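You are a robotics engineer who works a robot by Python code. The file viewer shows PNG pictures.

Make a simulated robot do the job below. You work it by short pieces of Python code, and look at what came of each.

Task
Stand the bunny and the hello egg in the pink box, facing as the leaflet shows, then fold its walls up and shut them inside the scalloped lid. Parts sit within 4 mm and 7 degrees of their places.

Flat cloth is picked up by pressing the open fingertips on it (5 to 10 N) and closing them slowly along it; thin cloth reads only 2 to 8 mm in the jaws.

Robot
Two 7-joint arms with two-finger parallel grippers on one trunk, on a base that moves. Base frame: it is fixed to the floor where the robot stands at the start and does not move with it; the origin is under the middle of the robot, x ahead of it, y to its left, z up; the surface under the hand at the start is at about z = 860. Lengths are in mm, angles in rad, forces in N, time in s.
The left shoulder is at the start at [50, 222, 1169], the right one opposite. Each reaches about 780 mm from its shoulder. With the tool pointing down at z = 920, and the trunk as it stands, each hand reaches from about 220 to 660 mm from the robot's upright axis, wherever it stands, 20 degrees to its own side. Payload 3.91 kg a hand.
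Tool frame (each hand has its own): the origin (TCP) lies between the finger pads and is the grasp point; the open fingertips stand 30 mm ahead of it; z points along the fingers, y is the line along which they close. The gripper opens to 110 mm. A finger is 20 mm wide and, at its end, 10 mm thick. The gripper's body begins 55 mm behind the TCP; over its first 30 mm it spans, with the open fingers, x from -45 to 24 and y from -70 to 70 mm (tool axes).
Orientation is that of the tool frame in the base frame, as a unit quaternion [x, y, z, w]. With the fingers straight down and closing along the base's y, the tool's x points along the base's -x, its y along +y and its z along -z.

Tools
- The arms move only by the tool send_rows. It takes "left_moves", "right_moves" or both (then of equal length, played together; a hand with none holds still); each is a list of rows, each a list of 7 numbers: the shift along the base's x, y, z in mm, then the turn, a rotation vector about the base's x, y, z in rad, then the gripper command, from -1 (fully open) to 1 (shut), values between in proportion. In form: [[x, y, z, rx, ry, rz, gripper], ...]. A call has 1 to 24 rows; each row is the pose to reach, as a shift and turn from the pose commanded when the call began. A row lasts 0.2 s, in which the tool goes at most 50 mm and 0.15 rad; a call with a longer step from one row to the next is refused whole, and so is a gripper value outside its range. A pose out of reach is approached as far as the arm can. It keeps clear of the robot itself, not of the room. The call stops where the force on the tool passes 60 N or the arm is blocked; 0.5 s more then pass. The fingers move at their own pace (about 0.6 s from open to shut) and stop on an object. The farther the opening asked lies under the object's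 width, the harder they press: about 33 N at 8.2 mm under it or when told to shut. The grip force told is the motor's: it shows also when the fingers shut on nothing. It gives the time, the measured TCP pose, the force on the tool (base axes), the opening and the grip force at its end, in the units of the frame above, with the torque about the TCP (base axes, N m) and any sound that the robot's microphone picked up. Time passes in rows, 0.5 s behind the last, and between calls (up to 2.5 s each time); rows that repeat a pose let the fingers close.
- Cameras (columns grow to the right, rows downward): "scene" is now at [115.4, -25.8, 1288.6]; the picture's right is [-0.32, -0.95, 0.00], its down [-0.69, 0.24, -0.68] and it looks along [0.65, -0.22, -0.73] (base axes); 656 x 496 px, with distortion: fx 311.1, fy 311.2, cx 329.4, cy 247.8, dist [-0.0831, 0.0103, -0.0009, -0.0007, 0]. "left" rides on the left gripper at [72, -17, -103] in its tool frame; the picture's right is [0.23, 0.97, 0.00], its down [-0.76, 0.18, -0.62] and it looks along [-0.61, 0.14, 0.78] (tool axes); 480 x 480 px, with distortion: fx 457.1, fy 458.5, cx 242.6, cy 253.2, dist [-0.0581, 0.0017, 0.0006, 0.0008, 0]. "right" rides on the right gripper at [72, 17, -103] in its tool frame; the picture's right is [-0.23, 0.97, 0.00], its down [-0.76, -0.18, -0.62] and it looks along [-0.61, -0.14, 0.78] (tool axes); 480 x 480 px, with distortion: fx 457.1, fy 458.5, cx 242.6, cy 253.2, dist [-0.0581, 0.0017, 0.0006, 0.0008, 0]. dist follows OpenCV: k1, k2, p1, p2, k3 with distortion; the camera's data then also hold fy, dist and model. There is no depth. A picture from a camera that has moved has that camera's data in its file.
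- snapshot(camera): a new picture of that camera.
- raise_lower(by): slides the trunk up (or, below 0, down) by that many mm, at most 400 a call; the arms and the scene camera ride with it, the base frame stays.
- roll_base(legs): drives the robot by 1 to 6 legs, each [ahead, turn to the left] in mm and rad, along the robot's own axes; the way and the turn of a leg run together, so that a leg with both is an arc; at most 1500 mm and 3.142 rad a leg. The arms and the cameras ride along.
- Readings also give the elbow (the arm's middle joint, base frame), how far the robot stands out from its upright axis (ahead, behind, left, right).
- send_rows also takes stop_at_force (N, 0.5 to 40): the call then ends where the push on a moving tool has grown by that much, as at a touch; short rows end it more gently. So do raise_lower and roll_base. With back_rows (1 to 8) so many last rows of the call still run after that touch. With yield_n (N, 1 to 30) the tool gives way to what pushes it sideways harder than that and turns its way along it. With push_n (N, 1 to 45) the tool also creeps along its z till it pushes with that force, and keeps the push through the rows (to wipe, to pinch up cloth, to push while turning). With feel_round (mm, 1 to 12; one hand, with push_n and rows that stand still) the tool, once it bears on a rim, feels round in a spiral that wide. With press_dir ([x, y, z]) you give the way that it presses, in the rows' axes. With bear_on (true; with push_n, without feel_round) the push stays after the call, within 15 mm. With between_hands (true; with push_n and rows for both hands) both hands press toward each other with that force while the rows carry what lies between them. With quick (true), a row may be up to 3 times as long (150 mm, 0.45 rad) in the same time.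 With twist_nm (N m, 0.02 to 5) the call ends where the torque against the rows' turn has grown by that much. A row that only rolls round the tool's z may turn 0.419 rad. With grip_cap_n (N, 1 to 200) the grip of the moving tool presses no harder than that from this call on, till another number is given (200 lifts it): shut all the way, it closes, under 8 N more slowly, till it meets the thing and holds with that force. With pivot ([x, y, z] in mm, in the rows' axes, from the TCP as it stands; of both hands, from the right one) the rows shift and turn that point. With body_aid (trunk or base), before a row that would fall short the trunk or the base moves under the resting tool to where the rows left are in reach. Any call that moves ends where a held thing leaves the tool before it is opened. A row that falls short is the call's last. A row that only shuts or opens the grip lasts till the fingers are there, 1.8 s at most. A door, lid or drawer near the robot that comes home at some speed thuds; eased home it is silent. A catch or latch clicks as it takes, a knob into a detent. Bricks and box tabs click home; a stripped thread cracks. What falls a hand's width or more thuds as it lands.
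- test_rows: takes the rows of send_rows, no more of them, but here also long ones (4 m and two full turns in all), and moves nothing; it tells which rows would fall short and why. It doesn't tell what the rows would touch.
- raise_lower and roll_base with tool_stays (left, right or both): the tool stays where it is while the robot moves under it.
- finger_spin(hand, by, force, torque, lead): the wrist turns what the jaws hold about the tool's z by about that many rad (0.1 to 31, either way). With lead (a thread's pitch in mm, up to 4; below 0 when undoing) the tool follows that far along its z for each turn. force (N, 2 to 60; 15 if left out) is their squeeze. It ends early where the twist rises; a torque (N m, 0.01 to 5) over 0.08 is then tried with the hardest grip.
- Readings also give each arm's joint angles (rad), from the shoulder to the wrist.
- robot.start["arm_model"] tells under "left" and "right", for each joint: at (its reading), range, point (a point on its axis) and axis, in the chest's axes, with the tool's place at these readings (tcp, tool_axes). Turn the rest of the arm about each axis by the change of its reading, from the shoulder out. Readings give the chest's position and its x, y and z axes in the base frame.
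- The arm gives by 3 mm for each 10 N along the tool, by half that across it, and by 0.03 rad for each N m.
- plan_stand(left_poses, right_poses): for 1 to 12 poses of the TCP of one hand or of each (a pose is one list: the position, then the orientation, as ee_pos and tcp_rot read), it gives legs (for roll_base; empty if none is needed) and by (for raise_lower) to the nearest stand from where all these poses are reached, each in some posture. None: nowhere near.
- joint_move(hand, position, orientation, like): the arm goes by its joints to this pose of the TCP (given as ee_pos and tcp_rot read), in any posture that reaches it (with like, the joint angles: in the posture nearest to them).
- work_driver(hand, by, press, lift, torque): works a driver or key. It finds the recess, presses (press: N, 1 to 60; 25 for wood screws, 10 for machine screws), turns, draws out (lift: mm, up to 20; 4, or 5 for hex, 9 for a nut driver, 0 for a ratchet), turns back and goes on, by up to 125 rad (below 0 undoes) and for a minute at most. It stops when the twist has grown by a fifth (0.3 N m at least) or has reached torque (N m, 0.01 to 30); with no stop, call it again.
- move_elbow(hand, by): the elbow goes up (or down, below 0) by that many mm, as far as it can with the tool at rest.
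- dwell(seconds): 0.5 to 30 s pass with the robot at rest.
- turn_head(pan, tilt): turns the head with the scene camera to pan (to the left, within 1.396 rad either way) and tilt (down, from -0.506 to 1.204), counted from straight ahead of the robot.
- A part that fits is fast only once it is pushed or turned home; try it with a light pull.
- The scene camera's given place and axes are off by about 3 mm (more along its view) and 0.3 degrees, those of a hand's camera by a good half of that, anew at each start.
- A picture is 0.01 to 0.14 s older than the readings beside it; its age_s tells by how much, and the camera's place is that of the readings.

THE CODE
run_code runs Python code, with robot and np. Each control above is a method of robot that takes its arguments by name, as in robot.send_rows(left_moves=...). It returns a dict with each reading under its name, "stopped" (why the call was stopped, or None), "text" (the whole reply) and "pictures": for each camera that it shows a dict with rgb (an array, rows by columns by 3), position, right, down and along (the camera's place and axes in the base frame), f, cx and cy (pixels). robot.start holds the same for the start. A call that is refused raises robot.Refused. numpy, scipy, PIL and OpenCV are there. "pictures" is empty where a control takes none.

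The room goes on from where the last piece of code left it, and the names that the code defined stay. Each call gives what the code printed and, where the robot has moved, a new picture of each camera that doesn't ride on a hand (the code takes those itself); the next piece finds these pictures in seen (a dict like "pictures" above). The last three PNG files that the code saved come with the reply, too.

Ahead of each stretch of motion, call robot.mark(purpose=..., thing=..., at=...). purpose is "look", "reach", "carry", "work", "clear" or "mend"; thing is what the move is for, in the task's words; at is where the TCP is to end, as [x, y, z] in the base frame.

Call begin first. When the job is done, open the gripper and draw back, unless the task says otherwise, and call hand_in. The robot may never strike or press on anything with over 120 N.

Request:
begin()

```text
The code runs in /workdir/runs/start0.
t: 0.0
left_ee_pos: [428.3, 180.8, 1105.3]
left_tcp_rot: [0.0, 1.0, 0.001, 0.0]
left_wrist_force: [-0.1, -0.6, 0.3]
left_torque: [0.02, 0.02, 0.02]
left_gripper_width: 110.3
left_finger_force: 0.1
left_joint angles: [1.785, 0.754, -1.429, 1.77, -1.354, 1.819, -2.087]
left_elbow: [273.8, 412.9, 1219.6]
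right_ee_pos: [354.0, -194.4, 1143.6]
right_tcp_rot: [0.0, 1.0, 0.0, 0.0]
right_wrist_force: [0.0, -0.3, 0.1]
right_torque: [-0.01, -0.02, -0.03]
right_gripper_width: 109.9
right_finger_force: 0.1
right_joint angles: [1.707, 0.85, -1.133, 2.012, -1.232, 2.011, -1.881]
right_elbow: [254.5, -433.9, 1207.0]
trunk travel left (down, up): [-411.0, 72.0]
robot x, y, heading: [-0.4, 0.7, 0.003]
stands out: [476.0, 293.0, 476.0, 502.0]
chest position: [-0.6, -0.6, 1169.8]
chest axes: [[1.0, 0.0, 0.0], [0.0, 1.0, 0.0], [0.0, 0.0, 1.0]]
head pan, tilt: [-0.33, 0.82]
at 0 s; pictures: scene
```

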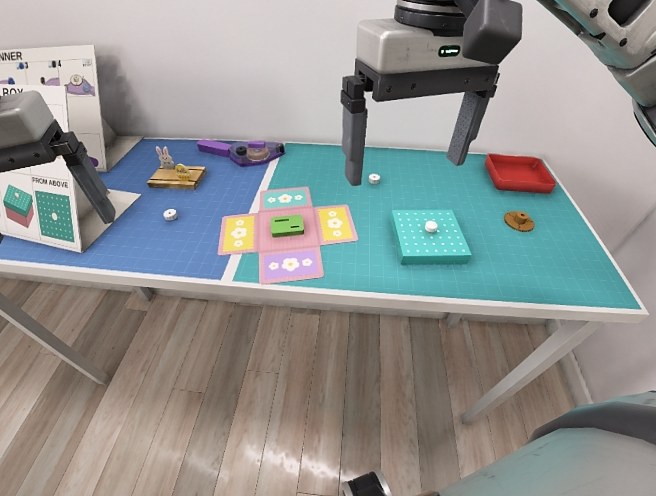

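```python
from PIL import Image
import cv2, json
print(robot.start.keys())
def save(p,name,scale=1,crop=None):
    im=Image.fromarray(np.asarray(p['rgb']).astype(np.uint8))
    if crop: im=im.crop(crop)
    if scale!=1: im=im.resize((int(im.width*scale),int(im.height*scale)),Image.LANCZOS)
    im.save(name)
S0=robot.snapshot(camera='scene')['pictures']['scene']
L0=robot.snapshot(camera='left')['pictures']['left']
R0=robot.snapshot(camera='right')['pictures']['right']
for p in (S0,L0,R0): print({k:v for k,v in p.items() if k!='rgb'})
save(S0,'s.png',2);save(L0,'l.png',2);save(R0,'r.png',2)
print(robot.start['arm_model'])
```

```text
dict_keys(['stopped', 'text', 't', 'left_ee_pos', 'left_tcp_rot', 'left_wrist_force', 'left_torque', 'left_gripper_width', 'left_finger_force', 'left_joint angles', 'left_elbow', 'right_ee_pos', 'right_tcp_rot', 'right_wrist_force', 'right_torque', 'right_gripper_width', 'right_finger_force', 'right_joint angles', 'right_elbow', 'trunk travel left (down, up)', 'robot x, y, heading', 'stands out', 'chest position', 'chest axes', 'head pan, tilt', 'pictures', 'arm_model'])
{'position': array([ 115.4,  -25.8, 1288.6]), 'right': array([-0.3241, -0.946 ,  0.    ]), 'down': array([-0.692 ,  0.237 , -0.6819]), 'along': array([ 0.6451, -0.221 , -0.7315]), 'f': 311.1, 'cx': 329.4, 'cy': 247.8, 'fy': 311.2, 'dist': array([-0.0831,  0.0103, -0.0009, -0.0007,  0.    ]), 'model': 'radial', 'age_s': 0.021}
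{'position': array([ 357.2,  161.8, 1209.4]), 'right': array([-2.265e-01,  9.740e-01,  6.000e-04]), 'down': array([0.7617, 0.1767, 0.6234]), 'along': array([ 0.6072,  0.1417, -0.7818]), 'f': 457.1, 'cx': 242.6, 'cy': 253.2, 'fy': 458.5, 'dist': array([-0.0581,  0.0017,  0.0006,  0.0008,  0.    ]), 'model': 'radial', 'age_s': 0.027}
{'position': array([ 279.6, -177.4, 1247.8]), 'right': array([0.2283, 0.9735, 0.0021]), 'down': array([ 0.7602, -0.1796,  0.6244]), 'along': array([ 0.6082, -0.141 , -0.7811]), 'f': 457.1, 'cx': 242.6, 'cy': 253.2, 'fy': 458.5, 'dist': array([-0.0581,  0.0017,  0.0006,  0.0008,  0.    ]), 'model': 'radial', 'age_s': 0.026}
{'left': {'at': [1.786, 0.75468, -1.42977, 1.76907, -1.35507, 1.81933, -2.08829], 'range': [[-1.15192, 2.96706], [-0.40143, 2.56563], [-2.56563, 2.56563], [0.03491, 2.51327], [-2.86234, 2.86234], [-2.00713, 2.00713], [-3.00197, 3.00197]], 'point': [[50.0, 157.8, 0.0], [50.0, 222.2, 0.0], [113.5, 283.4, 13.9], [274.4, 411.7, 52.0], [335.1, 344.7, 78.8], [429.1, 179.7, 127.0], [429.1, 179.8, 72.0]], 'axis': [[0.0, -1.0, 0.0], [-0.2136, 0.0, 0.9769], [-0.7117, -0.685, -0.1556], [0.3056, -0.1024, -0.9466], [-0.4799, 0.8421, -0.246], [0.8687, 0.4953, 0.0007], [-0.0006, -0.0004, 1.0]], 'slides': [False, False, False, False, False, False, False], 'tcp': [429.2, 179.8, -63.0], 'tool_axes': [[-1.0, -0.0008, -0.0006], [-0.0008, 1.0, 0.0004], [0.0006, 0.0004, -1.0]]}, 'right': {'at': [1.70658, 0.84945, -1.13202, 2.01289, -1.2322, 2.00992, -1.88094], 'range': [[-1.15192, 2.96706], [-0.40143, 2.56563], [-2.56563, 2.56563], [0.03491, 2.51327], [-2.86234, 2.86234], [-2.00713, 2.00713], [-3.00197, 3.00197]], 'point': [[50.0, -157.8, 0.0], [50.0, -222.2, 0.0], [108.4, -289.3, 8.0], [257.1, -433.7, 36.9], [299.7, -362.8, 82.1], [353.9, -194.0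, 165.4], [353.8, -194.0, 110.4]], 'axis': [[0.0, -1.0, 0.0], [0.1354, 0.0, -0.9908], [0.6544, -0.7509, 0.0894], [-0.4387, -0.2806, 0.8537], [0.2767, 0.8616, 0.4254], [-0.9521, 0.3057, 0.0002], [-0.0001, 0.0004, -1.0]], 'slides': [False, False, False, False, False, False, False], 'tcp': [353.8, -194.0, -24.6], 'tool_axes': [[-1.0, 0.0005, 0.0001], [0.0005, 1.0, 0.0004], [-0.0001, 0.0004, -1.0]]}}
at 0 s; pictures: s.png, l.png, r.png
```

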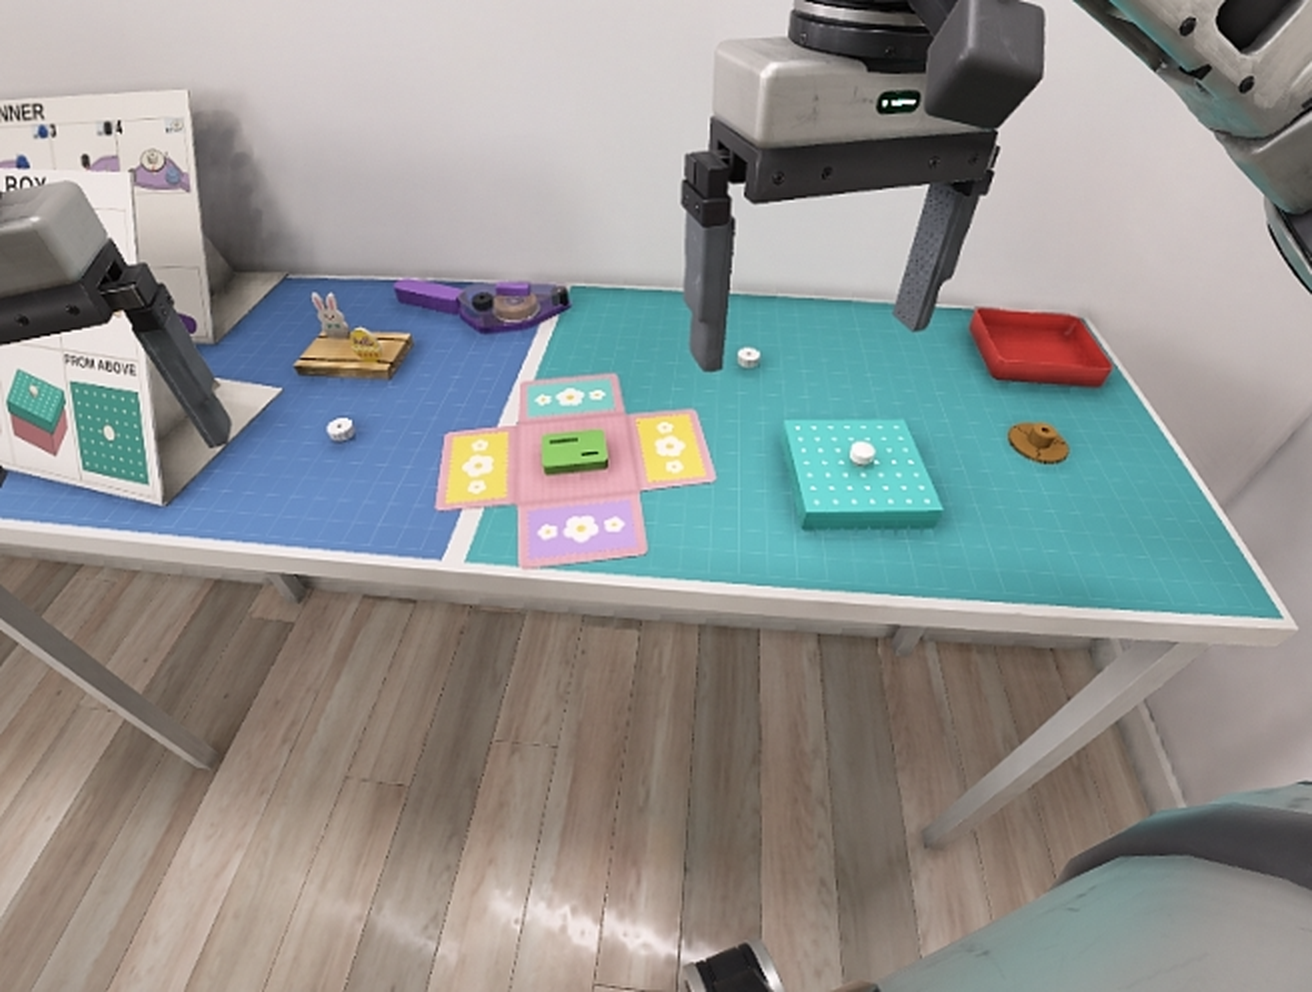

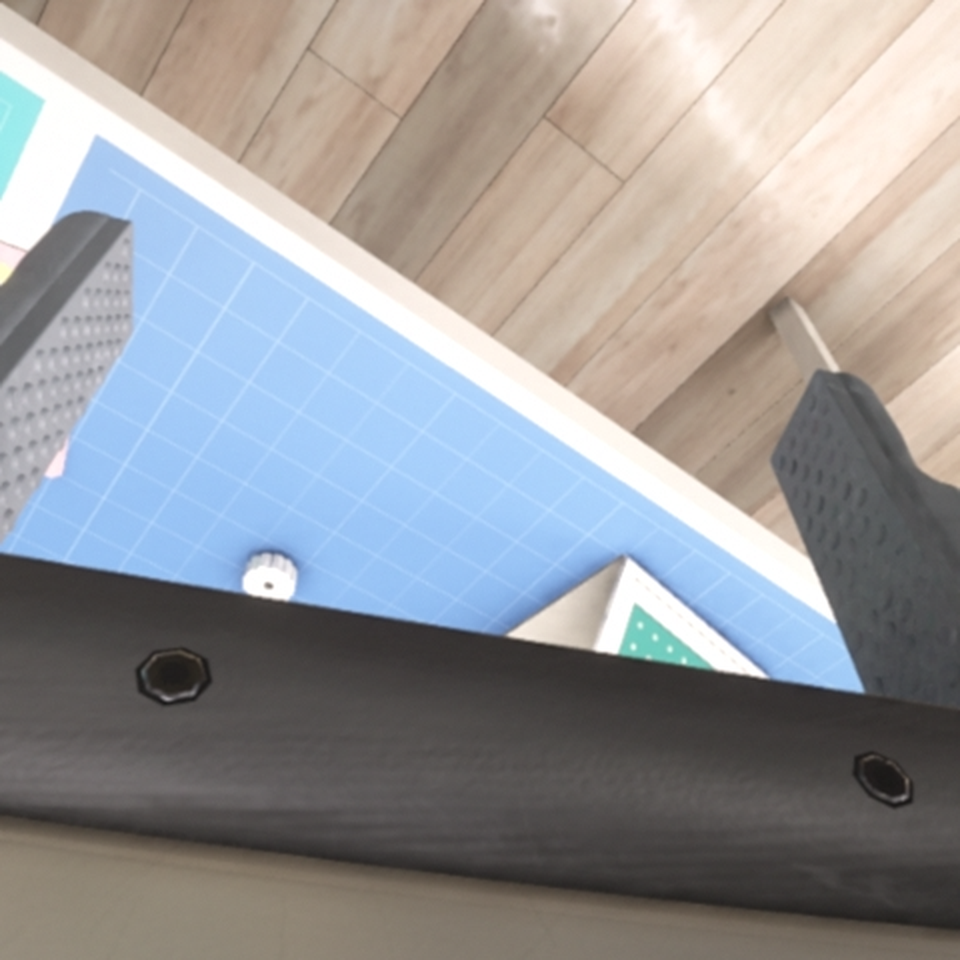

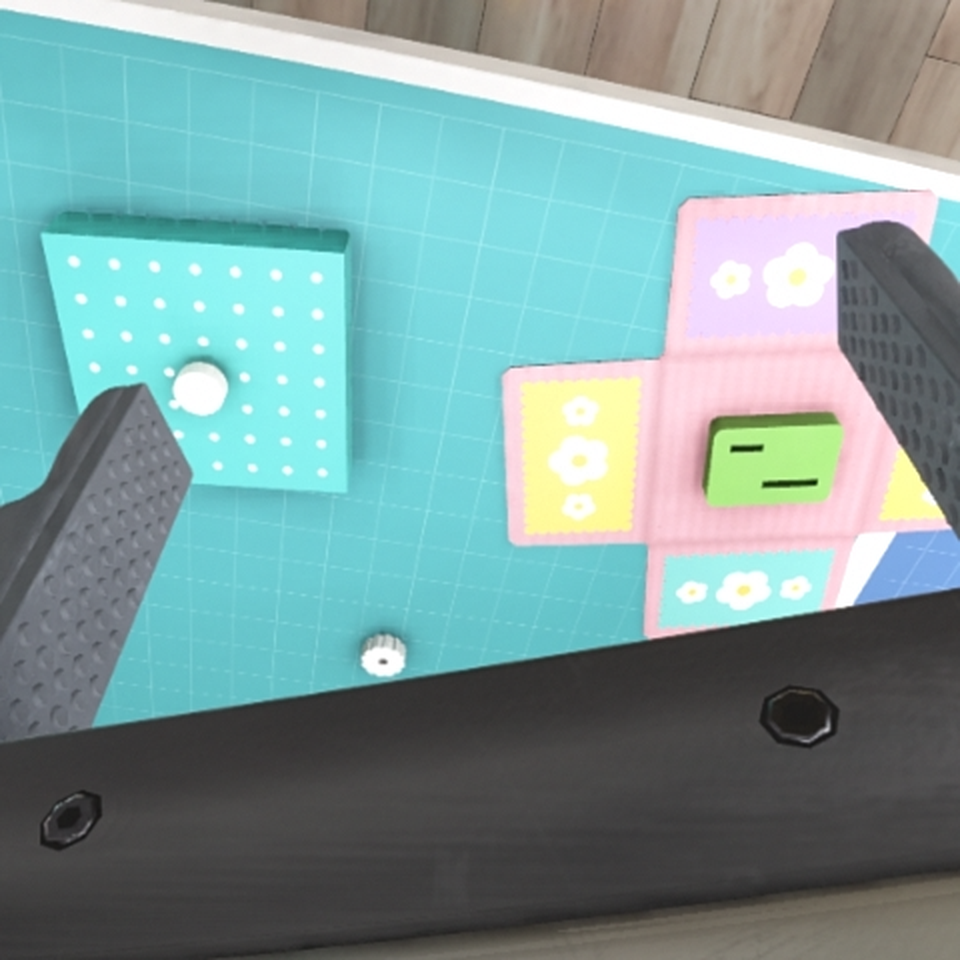

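```python
from scipy.spatial.transform import Rotation as Rot
def K(p): return np.array([[p['f'],0,p['cx']],[0,p.get('fy',p['f']),p['cy']],[0,0,1]])
def Rm(p): return np.array([p['right'],p['down'],p['along']]).T
def ray(p,u,v):
    n=cv2.undistortPointsIter(np.array([[[u,v]]],float),K(p),np.array(p['dist']),None,None,(3,50,1e-9))[0,0]
    d=Rm(p)@np.array([n[0],n[1],1]); return d/np.linalg.norm(d)
def onz(p,u,v,z):
    d=ray(p,u,v); o=np.array(p['position']); return o+d*(z-o[2])/d[2]
def proj(p,X):
    X=np.atleast_2d(np.array(X,float)); c=(X-p['position'])@Rm(p)
    uv,_=cv2.projectPoints(c,np.zeros(3),np.zeros(3),K(p),np.array(p['dist'])); return uv[:,0,:]
def tri(obs):
    A=np.zeros((3,3));b=np.zeros(3)
    for p,u,v in obs:
        d=ray(p,u,v);M=np.eye(3)-np.outer(d,d);A+=M;b+=M@p['position']
    X=np.linalg.solve(A,b)
    return X,[np.round(proj(p,X)[0]-[u,v],1) for p,u,v in obs]
np.set_printoptions(precision=1,suppress=True)
for n,(u,v) in dict(block=(287,224),rack=(177,178),leaf=(82,251),lid=(432,229),wheel=(170,215),wheel2=(374,179),edgeL=(0,262),edgeR=(645,312),back=(280,141)).items():
    print(n,onz(S0,u,v,860))
print(tri([(S0,374.3,177),(R0,191.3,330.5)]))
print(tri([(S0,170.3,212.5),(L0,134.3,292.5)]))
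print(tri([(S0,323,277),(R0,339,101)]))
save(S0,'s.png',5,(0,30,240,270))
```

```text
block [583.8 -95.2 860. ]
rack [835.5 122.4 860. ]
leaf [642.3 307.5 860. ]
lid [ 475.2 -367.8  860. ]
wheel [694.4 136.3 860. ]
wheel2 [ 671.3 -328.9  860. ]
edgeL [667.2 474.  860. ]
edgeR [ 175.3 -617.8  860. ]
back [ 926.9 -156.9  860. ]
(array([ 708.2, -347.9,  838.9]), [array([-0.4, -0.3]), array([-0.8, -0.7])])
(array([686.2, 129.2, 875.7]), [array([ 0.4, -1.5]), array([ 2. , -2.4])])
(array([ 443.5, -126. ,  843.8]), [array([-0.1, -0. ]), array([-0.1, -0.1])])
at 0 s; pictures: s.png
```

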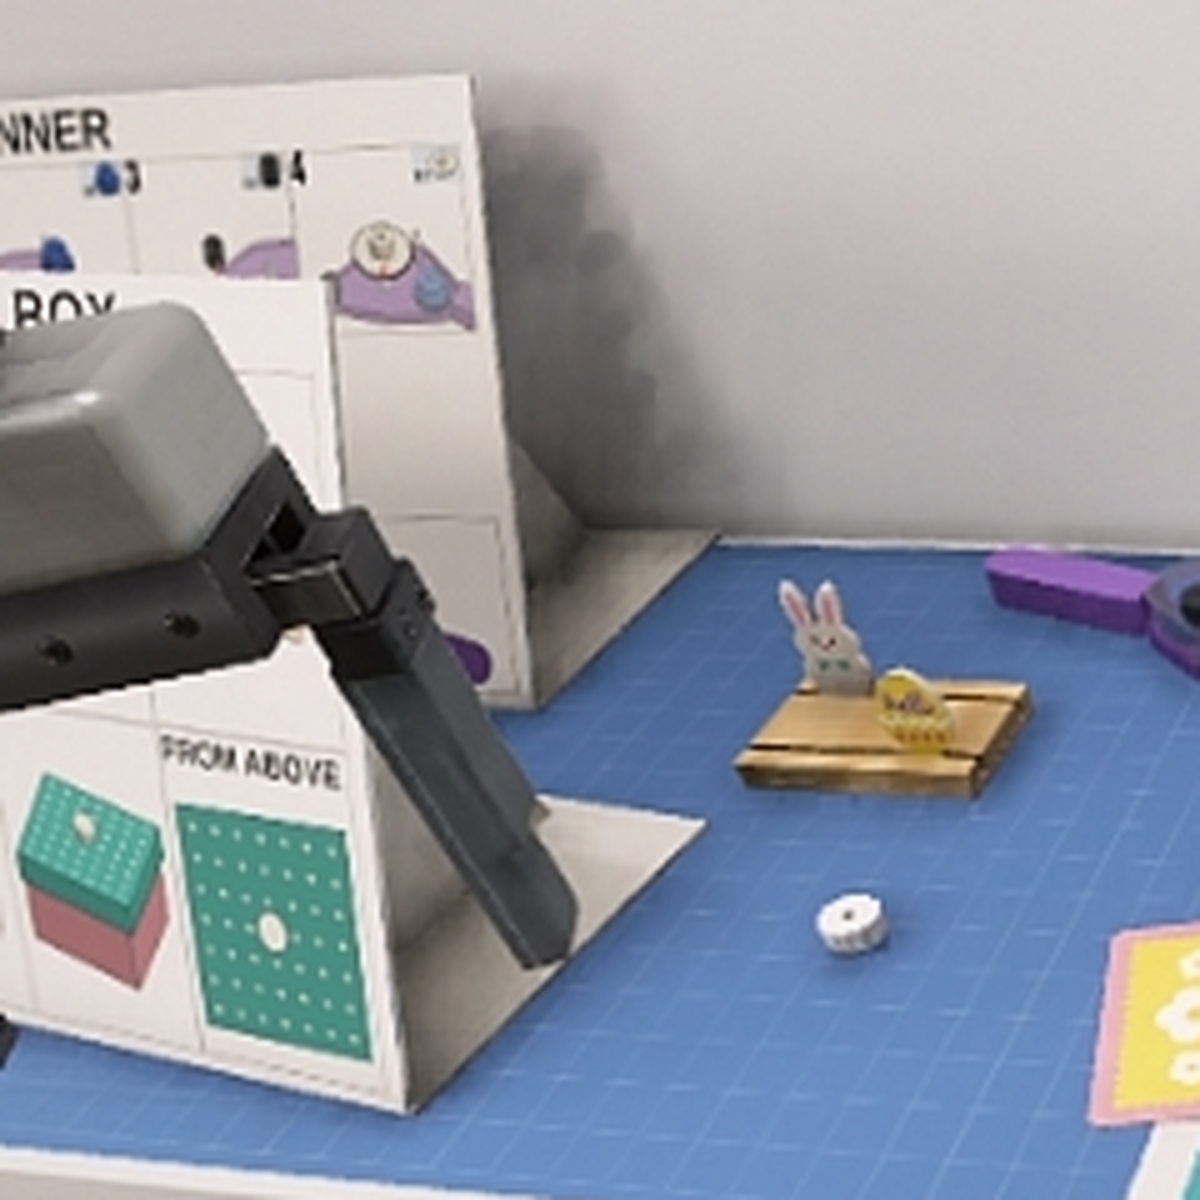

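```python
robot.mark(purpose='look',thing='leaflet',at=[428,181,1105])
r=robot.turn_head(pan=0.55,tilt=0.6)
print(r['text'])
S1=robot.snapshot(camera='scene')['pictures']['scene']
save(S1,'s.png',2)
```

```text
t: 1.6
left_ee_pos: [428.3, 180.8, 1105.3]
left_tcp_rot: [0.0, 1.0, 0.001, 0.0]
left_wrist_force: [-0.5, 0.1, 0.8]
left_torque: [-0.01, 0.01, -0.02]
left_gripper_width: 110.3
left_finger_force: 0.0
left_joint angles: [1.785, 0.754, -1.429, 1.77, -1.354, 1.819, -2.087]
left_elbow: [273.8, 412.9, 1219.6]
right_ee_pos: [354.0, -194.4, 1143.6]
right_tcp_rot: [0.0, 1.0, 0.0, 0.0]
right_wrist_force: [-0.4, 0.2, 0.3]
right_torque: [-0.01, 0.03, 0.0]
right_gripper_width: 109.9
right_finger_force: 0.1
right_joint angles: [1.707, 0.85, -1.133, 2.012, -1.232, 2.011, -1.881]
right_elbow: [254.5, -433.9, 1207.0]
trunk travel left (down, up): [-411.0, 72.0]
robot x, y, heading: [-0.4, 0.7, 0.003]
stands out: [476.0, 293.0, 477.0, 502.0]
chest position: [-0.6, -0.6, 1169.8]
chest axes: [[1.0, 0.0, 0.0], [0.0, 1.0, 0.0], [0.0, 0.0, 1.0]]
head pan, tilt: [0.552, 0.6]
at 2 s; pictures: scene, s.png
```

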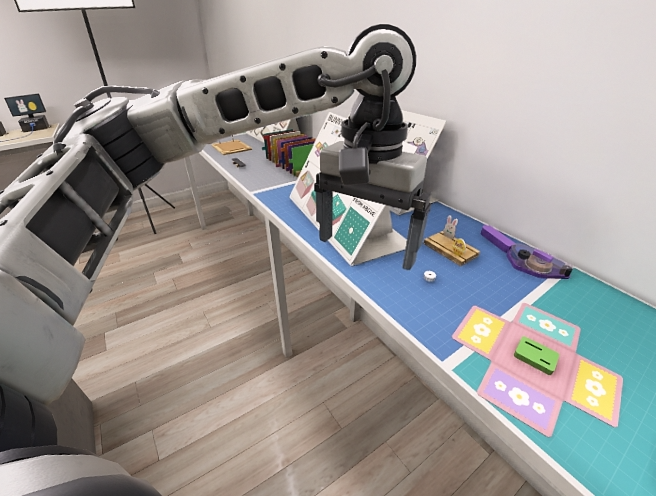

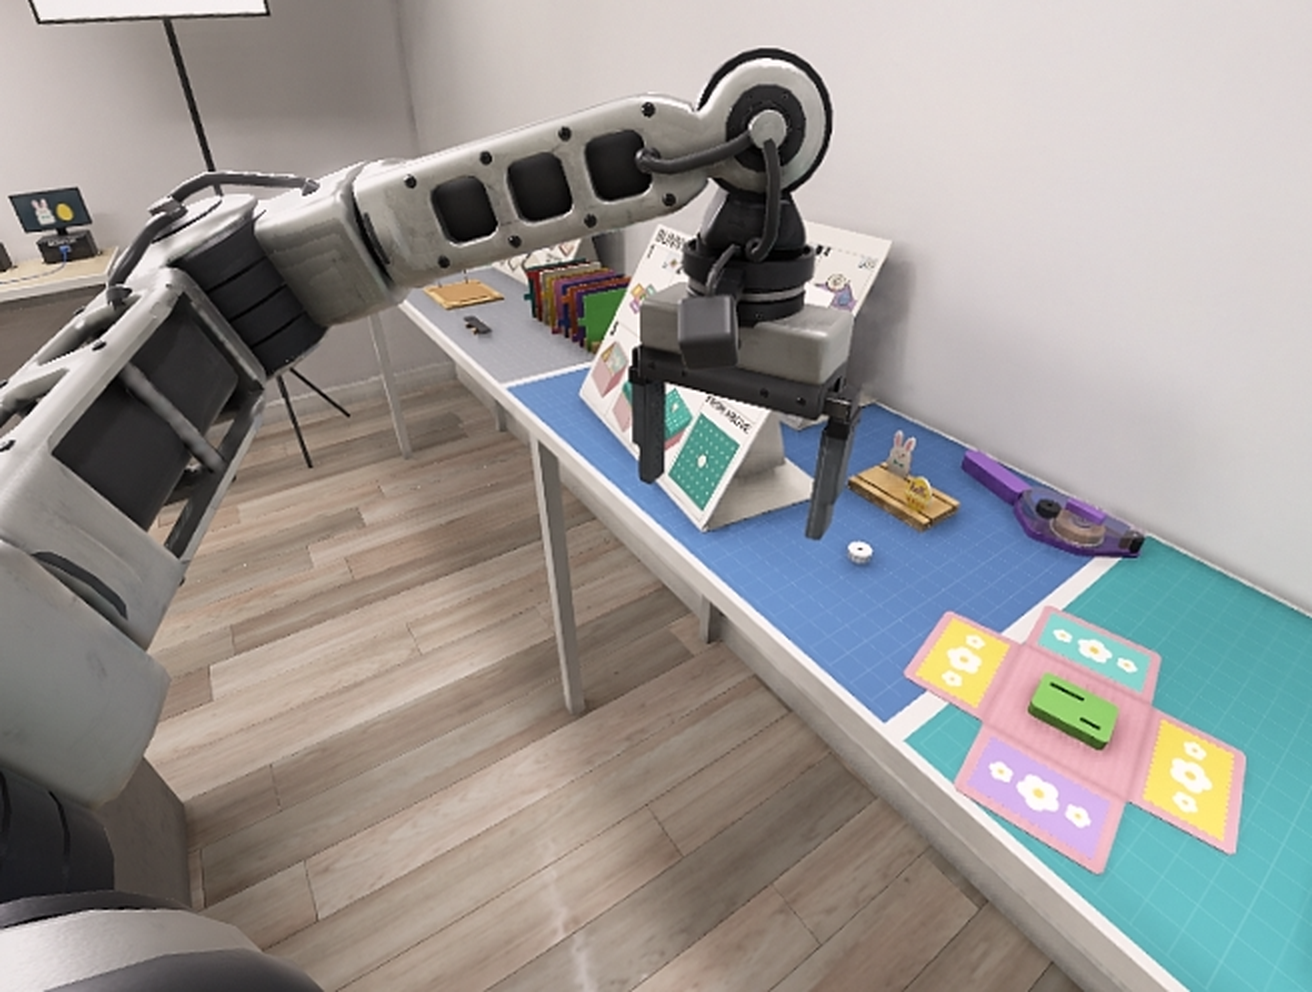

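```python
print({k:v for k,v in S1.items() if k!='rgb'})
def ortho(p,z,x0,x1,y0,y1,s=2,R2=np.eye(2),o=(0,0)):
    # picture: up = +x, right = -y
    xs=np.arange(x1,x0,-1/s); ys=np.arange(y1,y0,-1/s)
    X,Y=np.meshgrid(xs,ys,indexing='ij')
    XY=np.stack([X.ravel(),Y.ravel()],1)@R2.T+np.array(o)
    P=np.c_[XY,np.full(len(XY),z)]
    c=(P-p['position'])@Rm(p)
    x=c[:,0]/c[:,2];y=c[:,1]/c[:,2];k1,k2,p1,p2,k3=p['dist'];r2=x*x+y*y
    f=1+k1*r2+k2*r2*r2
    u=(x*f+2*p1*x*y+p2*(r2+2*x*x))*p['f']+p['cx'];v=(y*f+p1*(r2+2*y*y)+2*p2*x*y)*p['fy']+p['cy']
    u[c[:,2]<=0]=-1
    return cv2.remap(np.asarray(p['rgb']).astype(np.uint8),u.reshape(X.shape).astype(np.float32),v.reshape(X.shape).astype(np.float32),cv2.INTER_CUBIC)
save(S0,'a.png',6,(200,170,380,300))
save(R0,'b.png',4,(230,70,480,330))
save(S1,'c.png',6,(440,290,640,450))
```

```text
{'position': array([ 115.3,   46.3, 1307.1]), 'right': array([ 0.5, -0.9,  0. ]), 'down': array([-0.5, -0.3, -0.8]), 'along': array([ 0.7,  0.4, -0.6]), 'f': 311.1, 'cx': 329.4, 'cy': 247.8, 'fy': 311.2, 'dist': array([-0.1,  0. , -0. , -0. ,  0. ]), 'model': 'radial', 'age_s': 0.047}
at 2 s; pictures: a.png, b.png, c.png
```

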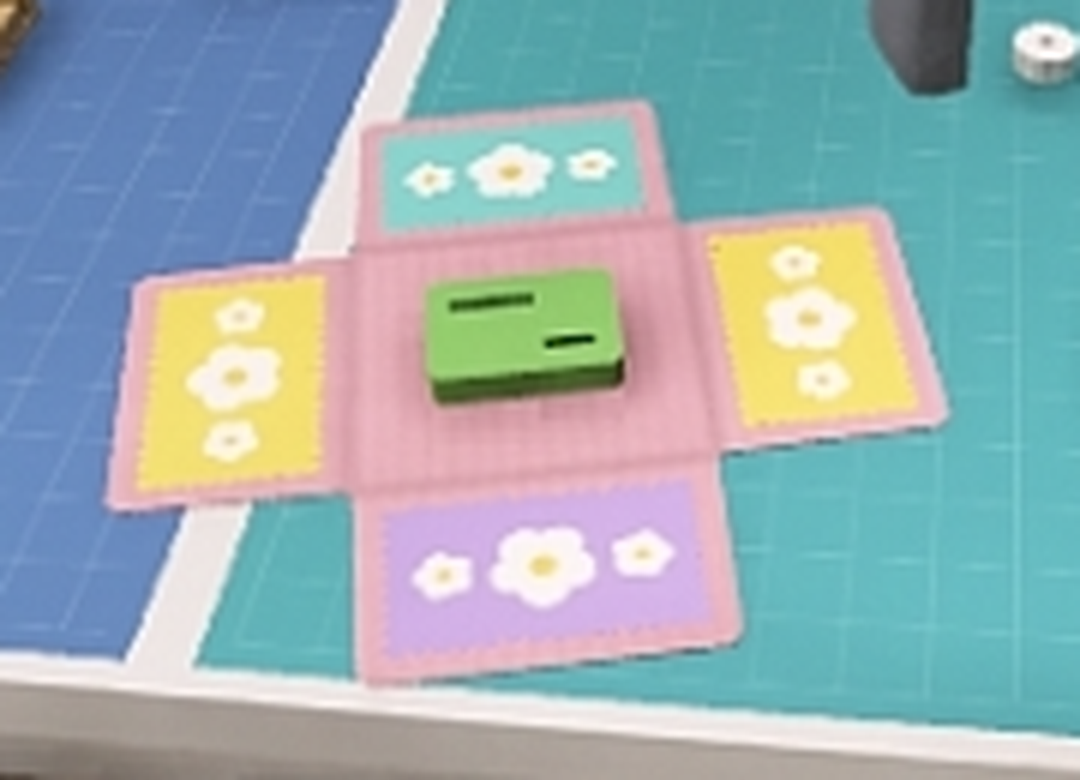

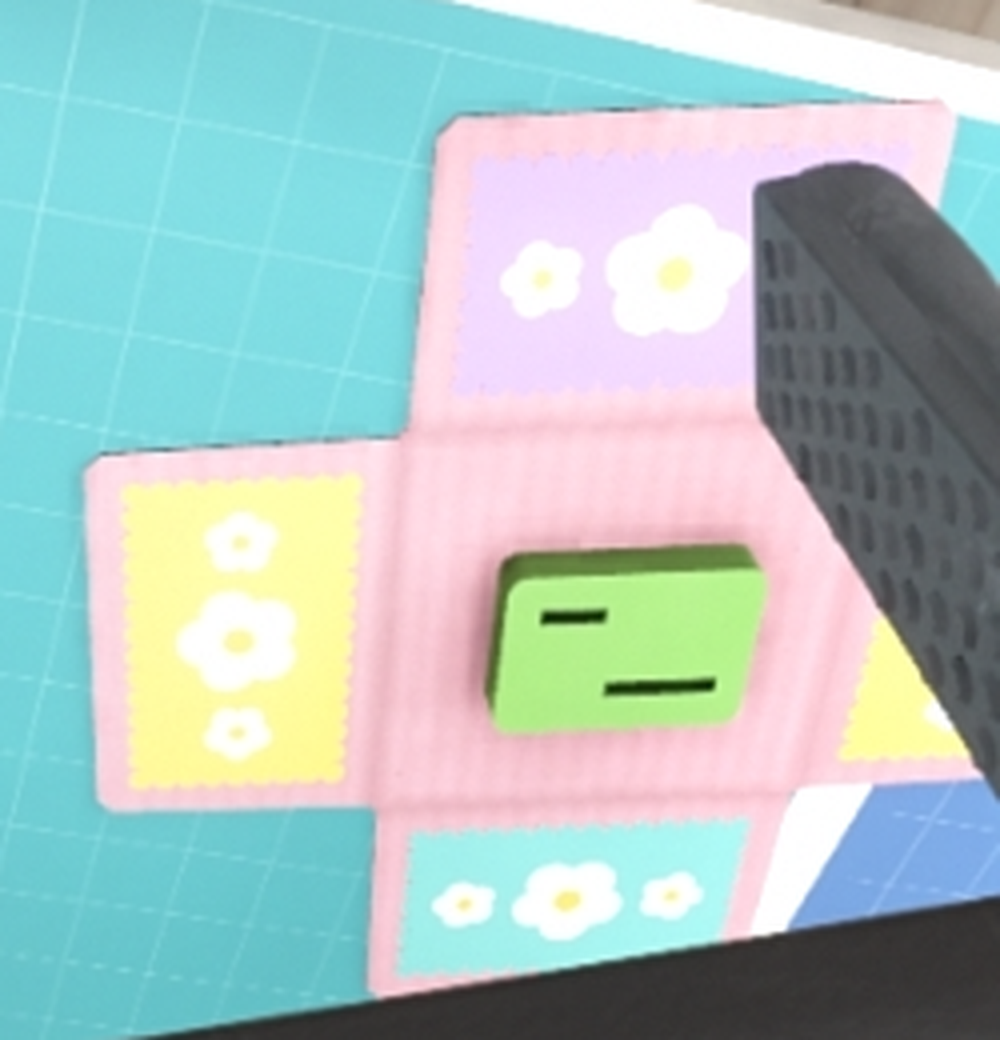

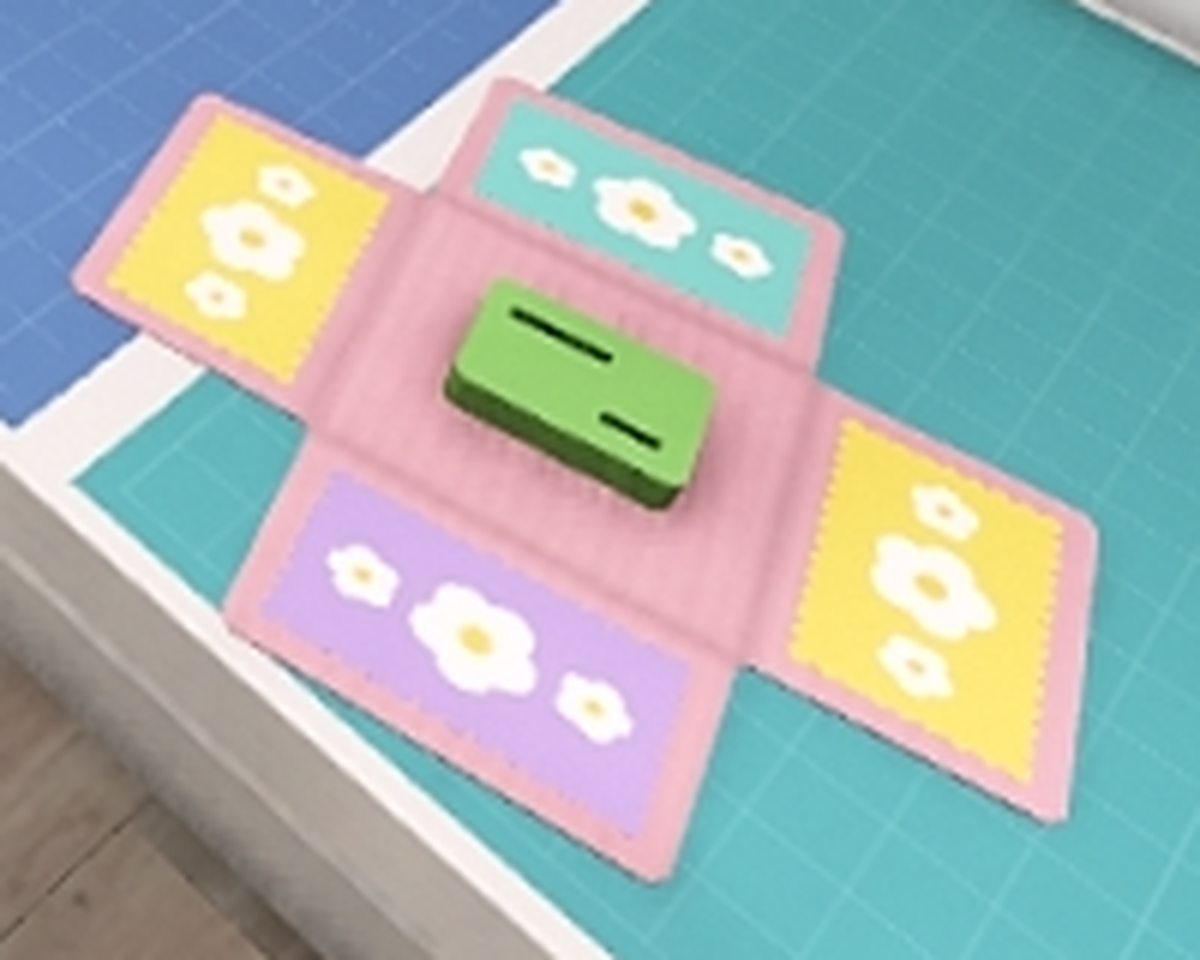

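```python
def cp(p,x0,y0,s):
    return lambda U,V:(p,x0+(U+.5)/s-.5,y0+(V+.5)/s-.5)
a=cp(S0,200,170,6);b=cp(R0,230,70,4);c=cp(S1,440,290,6)
F={'purC':[a(543,565),b(675,273),c(474,639)],'purR':[a(642,553),b(542,279),c(593,707)],
'yRC':[a(810,318),b(238,641),c(931,586)],'yRn':[a(823,379),b(241,542),c(915,666)],'yRf':[a(795,262),b(237,733),c(944,511)],
'tC':[a(511,171),b(567,900),c(643,210)],'tR':[a(591,164),b(464,904),c(741,255)],'tL':[a(430,179),b(671,895),c(548,167)],
'yLC':[a(236,376),c(252,238)],
's1L':[a(449,306),b(714,684),c(513,311)],'s1R':[a(534,298),b(605,689),c(611,358)],
's2L':[a(544,343),b(606,616),c(602,416)],'s2R':[a(595,338),b(541,618),c(660,445)],
'cNR':[a(720,453),b(409,437),c(741,663)],'cFR':[a(679,226),b(378,806),c(815,372)],'cFL':[a(356,257),b(793,786),c(432,191)],'cNL':[a(354,492),c(308,425)]}
for k,o in F.items(): print(k,*tri(o))
```

```text
purC [487.4 -76.6 850.6] [array([-0.1, -0. ]), array([-0.7, -0.8]), array([-0. , -0.5])]
purR [ 482.5 -106.9  849.9] [array([0., 0.]), array([-0.5, -0.7]), array([-0.1, -0.5])]
yRC [ 572.1 -194.   845. ] [array([ 0.1, -0.1]), array([-0.6, -0.9]), array([-0.3, -0.7])]
yRn [ 540.9 -187.8  845.8] [array([ 0.2, -0.1]), array([-0.4, -0.7]), array([-0.4, -0.6])]
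yRf [ 603.8 -199.7  843.8] [array([ 0.2, -0.2]), array([-0.7, -1.3]), array([-0.5, -0.8])]
tC [ 686.5 -113.1  847. ] [array([-0.1, -0.4]), array([-1.1, -2.1]), array([-0.2, -1. ])]
tR [ 682.  -143.6  846. ] [array([ 0. , -0.4]), array([-1., -2.]), array([-0.3, -0.9])]
tL [690.3 -82.4 848.2] [array([-0.1, -0.4]), array([-1.2, -2.2]), array([-0.1, -1. ])]
yLC [601.3   1.9 850.6] [array([0. , 0.2]), array([ 0.1, -0.2])]
s1L [600.9 -72.7 862.2] [array([-0.2, -0.3]), array([-1.2, -1.9]), array([-0.1, -0.9])]
s1R [ 596.6 -101.2  861.5] [array([-0.3, -0.4]), array([-1.2, -1.8]), array([-0.1, -0.7])]
s2L [573.2 -99.6 861.1] [array([ 0.1, -0.2]), array([-1. , -1.7]), array([-0.3, -1. ])]
s2R [ 570.8 -116.   860.5] [array([-0.2, -0.2]), array([-1. , -1.5]), array([-0.1, -0.7])]
cNR [ 516.8 -142.7  848.9] [array([-0.2, -0.2]), array([-1.3, -1.6]), array([-0.2, -0.9])]
cFR [ 637.6 -164.7  845.8] [array([-0.4, -1. ]), array([-1.2, -1.6]), array([-0.4,  0. ])]
cFL [653.7 -47.4 850. ] [array([-0.4, -0.8]), array([-1.2, -1.8]), array([-0.2, -0.3])]
cNL [541.9 -26.9 843.8] [array([0. , 0.3]), array([ 0.1, -0.2])]
at 2 s; pictures: none, as the robot has not moved
```

```python
for z in (865,875):
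    print('bunny',onz(S0,167.5,168.5,z),'egg',onz(S0,184,180.5,z),'rack',onz(S0,147,182.5,z),onz(S0,195,183.5,z),onz(S0,205.5,166.5,z))
print('leaf BR',onz(S0,82,252,860),onz(S1,352,264,860),'BL',onz(S1,290,198,860),'back',onz(S0,141,194,860))
BR=onz(S0,82,252,860);BK=onz(S0,141,194,860);dn=(BK-BR)/np.linalg.norm(BK-BR);tn=np.array([-dn[1],dn[0],0])
d=ray(S0,66,85);o=S0['position'];print('leaf TR',o+d*((BR-o)@tn)/(d@tn),np.arctan2(dn[1],dn[0]))
Q0=Rot.from_quat([0,1,0,0])
def ori(yaw): return Rot.from_rotvec([0,0,yaw])*Q0
def pose(p,yaw): return list(map(float,p))+list(map(float,ori(yaw).as_quat()))
r=robot.plan_stand(left_poses=[pose([850,140,930],-0.33-1.571),pose([850,140,1000],-0.33-1.571),pose([595,-85,930],-0.18-1.571)],right_poses=[pose([470,-360,930],-0.33),pose([580,-93,1000],-0.18),pose([435,-69,890],-0.18)])
print(r['text'])
```

```text
bunny [880.7 144.7 865. ] egg [809.8 104.1 865. ] rack [834.  191.8 865. ] [787.5  78.8 865. ] [854.7  50.8 865. ]
bunny [862.6 140.7 875. ] egg [793.4 101.  875. ] rack [817.  186.7 875. ] [771.6  76.4 875. ] [837.3  49.  875. ]
leaf BR [639.3 306.9 860. ] [642.1 307.2 860. ] BL [853.5 654.  860. ] back [797.8 204.9 860. ]
leaf TR [ 766.5  225.1 1120.9] -0.571940773935104
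legs: [[225.0, 0.0], [0.0, -0.524]]
by: 0.0
at 2 s; pictures: scene
```

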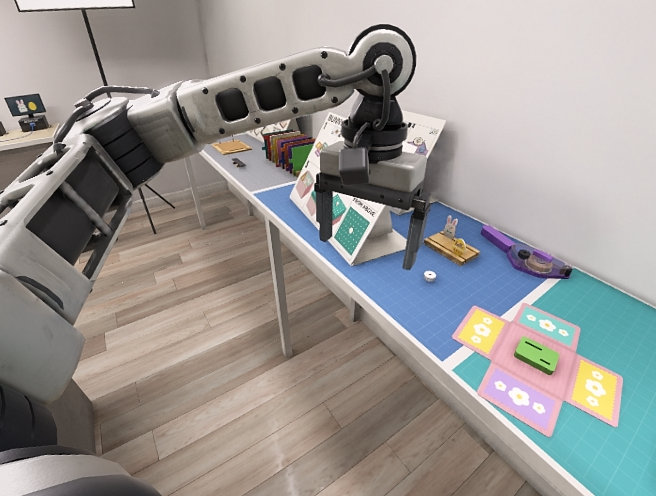

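```python
ST={'r':robot.start}
def upd(r):
    ST['r']=r; return r
def cur(h):
    r=ST['r']; return np.array(r[h+'_ee_pos'],float),Rot.from_quat(r[h+'_tcp_rot'])
def g(w): return float(np.clip(1-2*w/110,-1,1))
GR={'left':-1.0,'right':-1.0}
CAM={}
for h,p in (('left',L0),('right',R0)):
    P,Rr=cur(h); CAM[h]=(np.array([72,-17 if h=='left' else 17,-103.]),Rr.as_matrix().T@Rm(p),p)
def vcam(h,P,Rr):
    o,M,p=CAM[h];A=Rr.as_matrix()@M
    q={k:v for k,v in p.items() if k!='rgb'};q.update(position=np.array(P)+Rr.apply(o),right=A[:,0],down=A[:,1],along=A[:,2]);return q
def brief(r,hs=('left','right')):
    print('t',r['t'],'stopped',r['stopped'])
    for h in hs:
        print(h,r[h+'_ee_pos'],r[h+'_tcp_rot'],'F',r[h+'_wrist_force'],'T',r[h+'_torque'],'w',r[h+'_gripper_width'],'ff',r[h+'_finger_force'],'elb',r[h+'_elbow'],'q',r[h+'_joint angles'])
    for l in r['text'].split('\n'):
        if not l.startswith(('t:','left_','right_','trunk','robot x','stands','chest','head')): print('  >',l)
from scipy.spatial.transform import Slerp
from scipy.interpolate import PchipInterpolator
def plan(h,way,n=None,v=38,w=0.115,start=None):
    # way: list of (pos,rot,width or None); smooth rows through them
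    P0,R0_=start or cur(h)
    Ps=[P0]+[np.array(x[0],float) for x in way];Rs=[R0_];Gs=[GR[h]]
    for x in way:
        Rs.append(x[1] if x[1] is not None else Rs[-1]);Gs.append(g(x[2]) if len(x)>2 and x[2] is not None else Gs[-1])
    c=[0]
    for i in range(len(way)): c.append(c[-1]+max(np.linalg.norm(Ps[i+1]-Ps[i])/v,(Rs[i+1]*Rs[i].inv()).magnitude()/w,0.3))
    c=np.array(c);N=n or max(2,int(np.ceil(c[-1]))+1)
    sp=np.ones(N)
    if N>=5: sp[0]=.5;sp[-1]=.35;sp[-2]=.75
    s=np.clip(np.cumsum(sp)/sp.sum()*c[-1],0,c[-1])
    Pi=PchipInterpolator(c,np.array(Ps))(s);Ri=Slerp(c,Rot.concatenate(Rs))(s);Gi=np.interp(s,c,Gs)
    return [list(map(float,[*(Pi[i]-P0),*(Ri[i]*R0_.inv()).as_rotvec(),Gi[i]])) for i in range(N)]
def send(L=None,R=None,show=True,**kw):
    a={}
    if L is not None:a['left_moves']=L
    if R is not None:a['right_moves']=R
    r=upd(robot.send_rows(**a,**kw))
    if L is not None:GR['left']=L[-1][6]
    if R is not None:GR['right']=R[-1][6]
    if show: brief(r,[h for h,x in (('left',L),('right',R)) if x is not None])
    return r
def snap(c): return robot.snapshot(camera=c)['pictures'][c]
up=np.array([dn[0]*.5,dn[1]*.5,.866])
tgt=BR+tn*225+up*175; cam=np.array([495,460,1215.])
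from scipy.optimize import least_squares
def Rl(x): return Rot.from_rotvec([0,0,x[0]])*Rot.from_rotvec([0,-x[1],0])*Rot.from_rotvec([0,0,x[2]])*Q0
for roll in (0,0.3,-0.3):
    def f(x):
        R_=Rl([*x,roll]);return proj(vcam('left',cam-R_.apply(CAM['left'][0]),R_),tgt)[0]-[232,170]
    x=least_squares(f,[0,.6]).x;R_=Rl([*x,roll]);P_=cam-R_.apply(CAM['left'][0])
    print(roll,x*57.3,P_,proj(vcam('left',P_,R_),[BR,BR+tn*408,BR+up*300,BR+tn*408+up*300]).tolist())
    rows=plan('left',[(P_,R_)]);print(len(rows),robot.test_rows(left_moves=rows)['text'])
```

```text
0 [-7.5 31.1] [ 611.1  461.9 1164. ] [[51.09899950488651, -229.82782727154762], [439.40910267331367, 85.64472049619008], [-126.83535334958836, 215.19187159299955], [322.97642816491714, 344.33553847655924]]
10 left hand would fall short: row 8, 9, 10 (row 8: joint 7 at its end (1 is at the shoulder); short by 28.0 mm and 0.052 rad; another posture of the arm reaches the last pose; with body_aid the robot looks for a place from which the rows are in reach)
0.3 [-16.6  32.7] [ 610.5  464.7 1162.8] [[128.0462398000574, -259.17527281840677], [448.5675969982142, 126.91366097258472], [-136.40981539805333, 146.08905573696558], [289.4278933610319, 357.746457185125]]
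11 left hand would fall short: row 9, 10, 11 (row 9: joint 7 at its end (1 is at the shoulder); short by 12.0 mm and 0.017 rad; another posture of the arm reaches the last pose; with body_aid the robot looks for a place from which the rows are in reach)
-0.3 [ 2. 31.] [ 611.4  459.  1164.6] [[-15.046293163705883, -187.2333826477015], [423.32453555544487, 47.86723501054388], [-106.37564901141829, 277.4089622584454], [352.6545918033606, 325.96682565092397]]
10 left hand would fall short: row 7, 8, 9, 10 (row 7: joint 7 at its end (1 is at the shoulder); short by 5.0 mm and 0.017 rad; another posture of the arm reaches the last pose; with body_aid the robot looks for a place from which the rows are in reach)
at 2 s; pictures: scene
```

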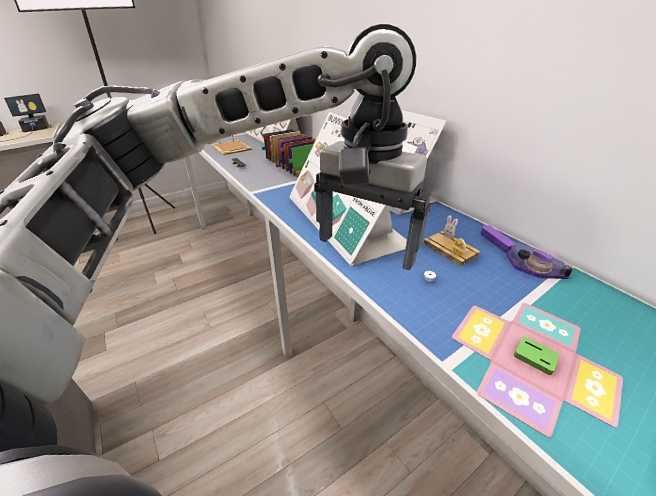

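```python
maskL=np.ones((480,480),np.uint8)
for poly in ([(0,275),(480,352),(480,480),(0,480)],[(0,140),(35,102),(68,106),(68,165),(0,280)],[(385,228),(408,183),(430,186),(480,245),(480,360),(430,350)]):
    cv2.fillPoly(maskL,[np.array(poly)],0)
G=np.array([BR+tn*a_+up*b_ for a_ in np.linspace(10,400,14) for b_ in np.linspace(10,270,10)])
def vis(q,G):
    uv=proj(q,G).round().astype(int);ok=(uv>=0).all(1)&(uv<480).all(1)
    return maskL[uv[ok,1],uv[ok,0]].sum()/len(G)
for cam in ([340,400,1220],[380,430,1220],[420,430,1220]):
    cam=np.array(cam,float);best=[]
    for roll in (0.3,0.6,0.9,1.2):
        bb=max(((vis(vcam('left',cam-Rl([y,t,roll]).apply(CAM['left'][0]),Rl([y,t,roll])),G),y,t) for y in np.arange(-.9,.3,.05) for t in np.arange(.3,1.3,.05)))
        R_=Rl([bb[1],bb[2],roll]);P_=cam-R_.apply(CAM['left'][0])
        rows=plan('left',[(P_,R_)]);print(cam,roll,np.round(bb,2).tolist(),P_,len(rows),robot.test_rows(left_moves=rows)['text'][:130])
```

```text
[ 340.  400. 1220.] 0.3 [0.94, -0.2, 0.65] [ 458.3  414.3 1176.6] 8 every row is in reach
[ 340.  400. 1220.] 0.6 [0.91, -0.3, 0.75] [ 458.1  420.7 1178.6] 9 every row is in reach
[ 340.  400. 1220.] 0.9 [0.93, -0.4, 0.8] [ 454.3  424.4 1170.8] 10 every row is in reach
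[ 340.  400. 1220.] 1.2 [0.95, -0.5, 0.95] [ 453.9  421.3 1168.4] 12 every row is in reach
[ 380.  430. 1220.] 0.3 [0.89, -0.25, 0.65] [ 498.9  438.4 1176.6] 9 every row is in reach
[ 380.  430. 1220.] 0.6 [0.88, -0.35, 0.7] [ 496.9  445.5 1173.3] 9 every row is in reach
[ 380.  430. 1220.] 0.9 [0.89, -0.5, 0.75] [ 493.9  444.1 1166.1] 9 every row is in reach
[ 380.  430. 1220.] 1.2 [0.89, -0.6, 0.9] [ 493.2  441.3 1164. ] 11 every row is in reach
[ 420.  430. 1220.] 0.3 [0.85, -0.3, 0.6] [ 536.9  433.1 1171. ] 9 every row is in reach
[ 420.  430. 1220.] 0.6 [0.82, -0.35, 0.7] [ 536.9  445.5 1173.3] 9 every row is in reach
[ 420.  430. 1220.] 0.9 [0.82, -0.5, 0.75] [ 533.9  444.1 1166.1] 9 every row is in reach
[ 420.  430. 1220.] 1.2 [0.84, -0.55, 0.9] [ 532.5  447.  1164. ] 11 every row is in reach
at 2 s; pictures: scene
```

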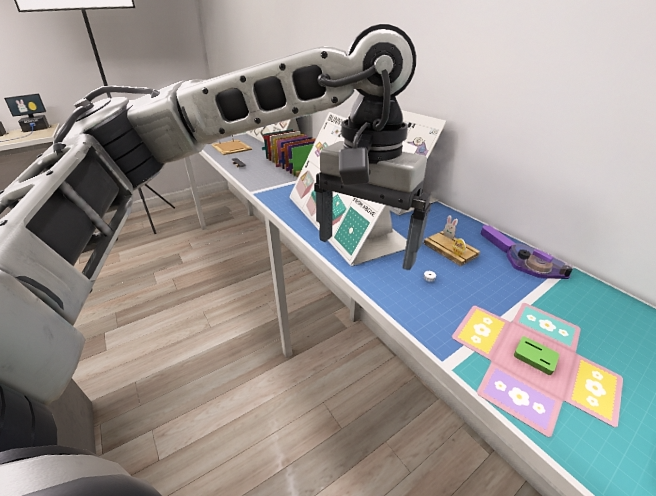

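```python
Gt=np.array([BR+tn*a_+up*b_ for a_ in np.linspace(10,400,20) for b_ in list(np.linspace(10,130,4))+list(np.linspace(140,270,10))])
cam=np.array([420,430,1220.]);roll=0.6
bb=max(((vis(vcam('left',cam-Rl([y,t,roll]).apply(CAM['left'][0]),Rl([y,t,roll])),Gt),y,t) for y in np.arange(-.6,0,.025) for t in np.arange(.5,1.0,.025)))
R_=Rl([bb[1],bb[2],roll]);P_=cam-R_.apply(CAM['left'][0]);print(bb,P_)
rows=plan('left',[(P_,R_)]);t_=robot.test_rows(left_moves=rows)['text'];print(t_)
def planeview(p,O,ex,ey,w,h,s):
    U,V=np.meshgrid(np.arange(0,w,1/s),np.arange(0,h,1/s))
    P=np.array(O)+U.reshape(-1,1)*ex+V.reshape(-1,1)*ey
    c=(P-p['position'])@Rm(p)
    x=c[:,0]/c[:,2];y=c[:,1]/c[:,2];k1,k2,p1,p2,k3=p['dist'];r2=x*x+y*y
    f=1+k1*r2+k2*r2*r2
    u=(x*f+2*p1*x*y+p2*(r2+2*x*x))*p['f']+p['cx'];v=(y*f+p1*(r2+2*y*y)+2*p2*x*y)*p['fy']+p['cy']
    u[(c[:,2]<=0)|(r2>3)]=-9
    return cv2.remap(np.asarray(p['rgb']).astype(np.uint8),u.reshape(U.shape).astype(np.float32),v.reshape(U.shape).astype(np.float32),cv2.INTER_CUBIC)
if 'every row' in t_:
    robot.mark(purpose='look',thing='leaflet',at=P_.tolist())
    send(L=rows)
    L1=snap('left');S2=snap('scene');save(L1,'l.png',2)
    Image.fromarray(planeview(L1,BR+tn*420+up*315,-tn,-up,440,330,3)).save('a.png')
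    Image.fromarray(planeview(S2,BR+tn*420+up*315,-tn,-up,440,330,3)).save('b.png')
```

```text
(np.float64(0.8928571428571429), np.float64(-0.4249999999999998), np.float64(0.7500000000000002)) [ 539.7  435.8 1178.6]
every row is in reach
t 3.8 stopped None
left [541.0, 435.7, 1179.1] [-0.08, 0.927, -0.18, 0.32] F [0.3, 0.3, 0.1] T [-0.01, 0.0, 0.03] w 110.3 ff 0.1 elb [161.1, 498.5, 1189.9] q [1.709, 1.237, -1.241, 1.351, -1.407, 1.311, -2.838]
  > left joints allow a turn about the tool's z of: [0.175, -5.76]
at 4 s; pictures: scene, l.png, a.png, b.png
```

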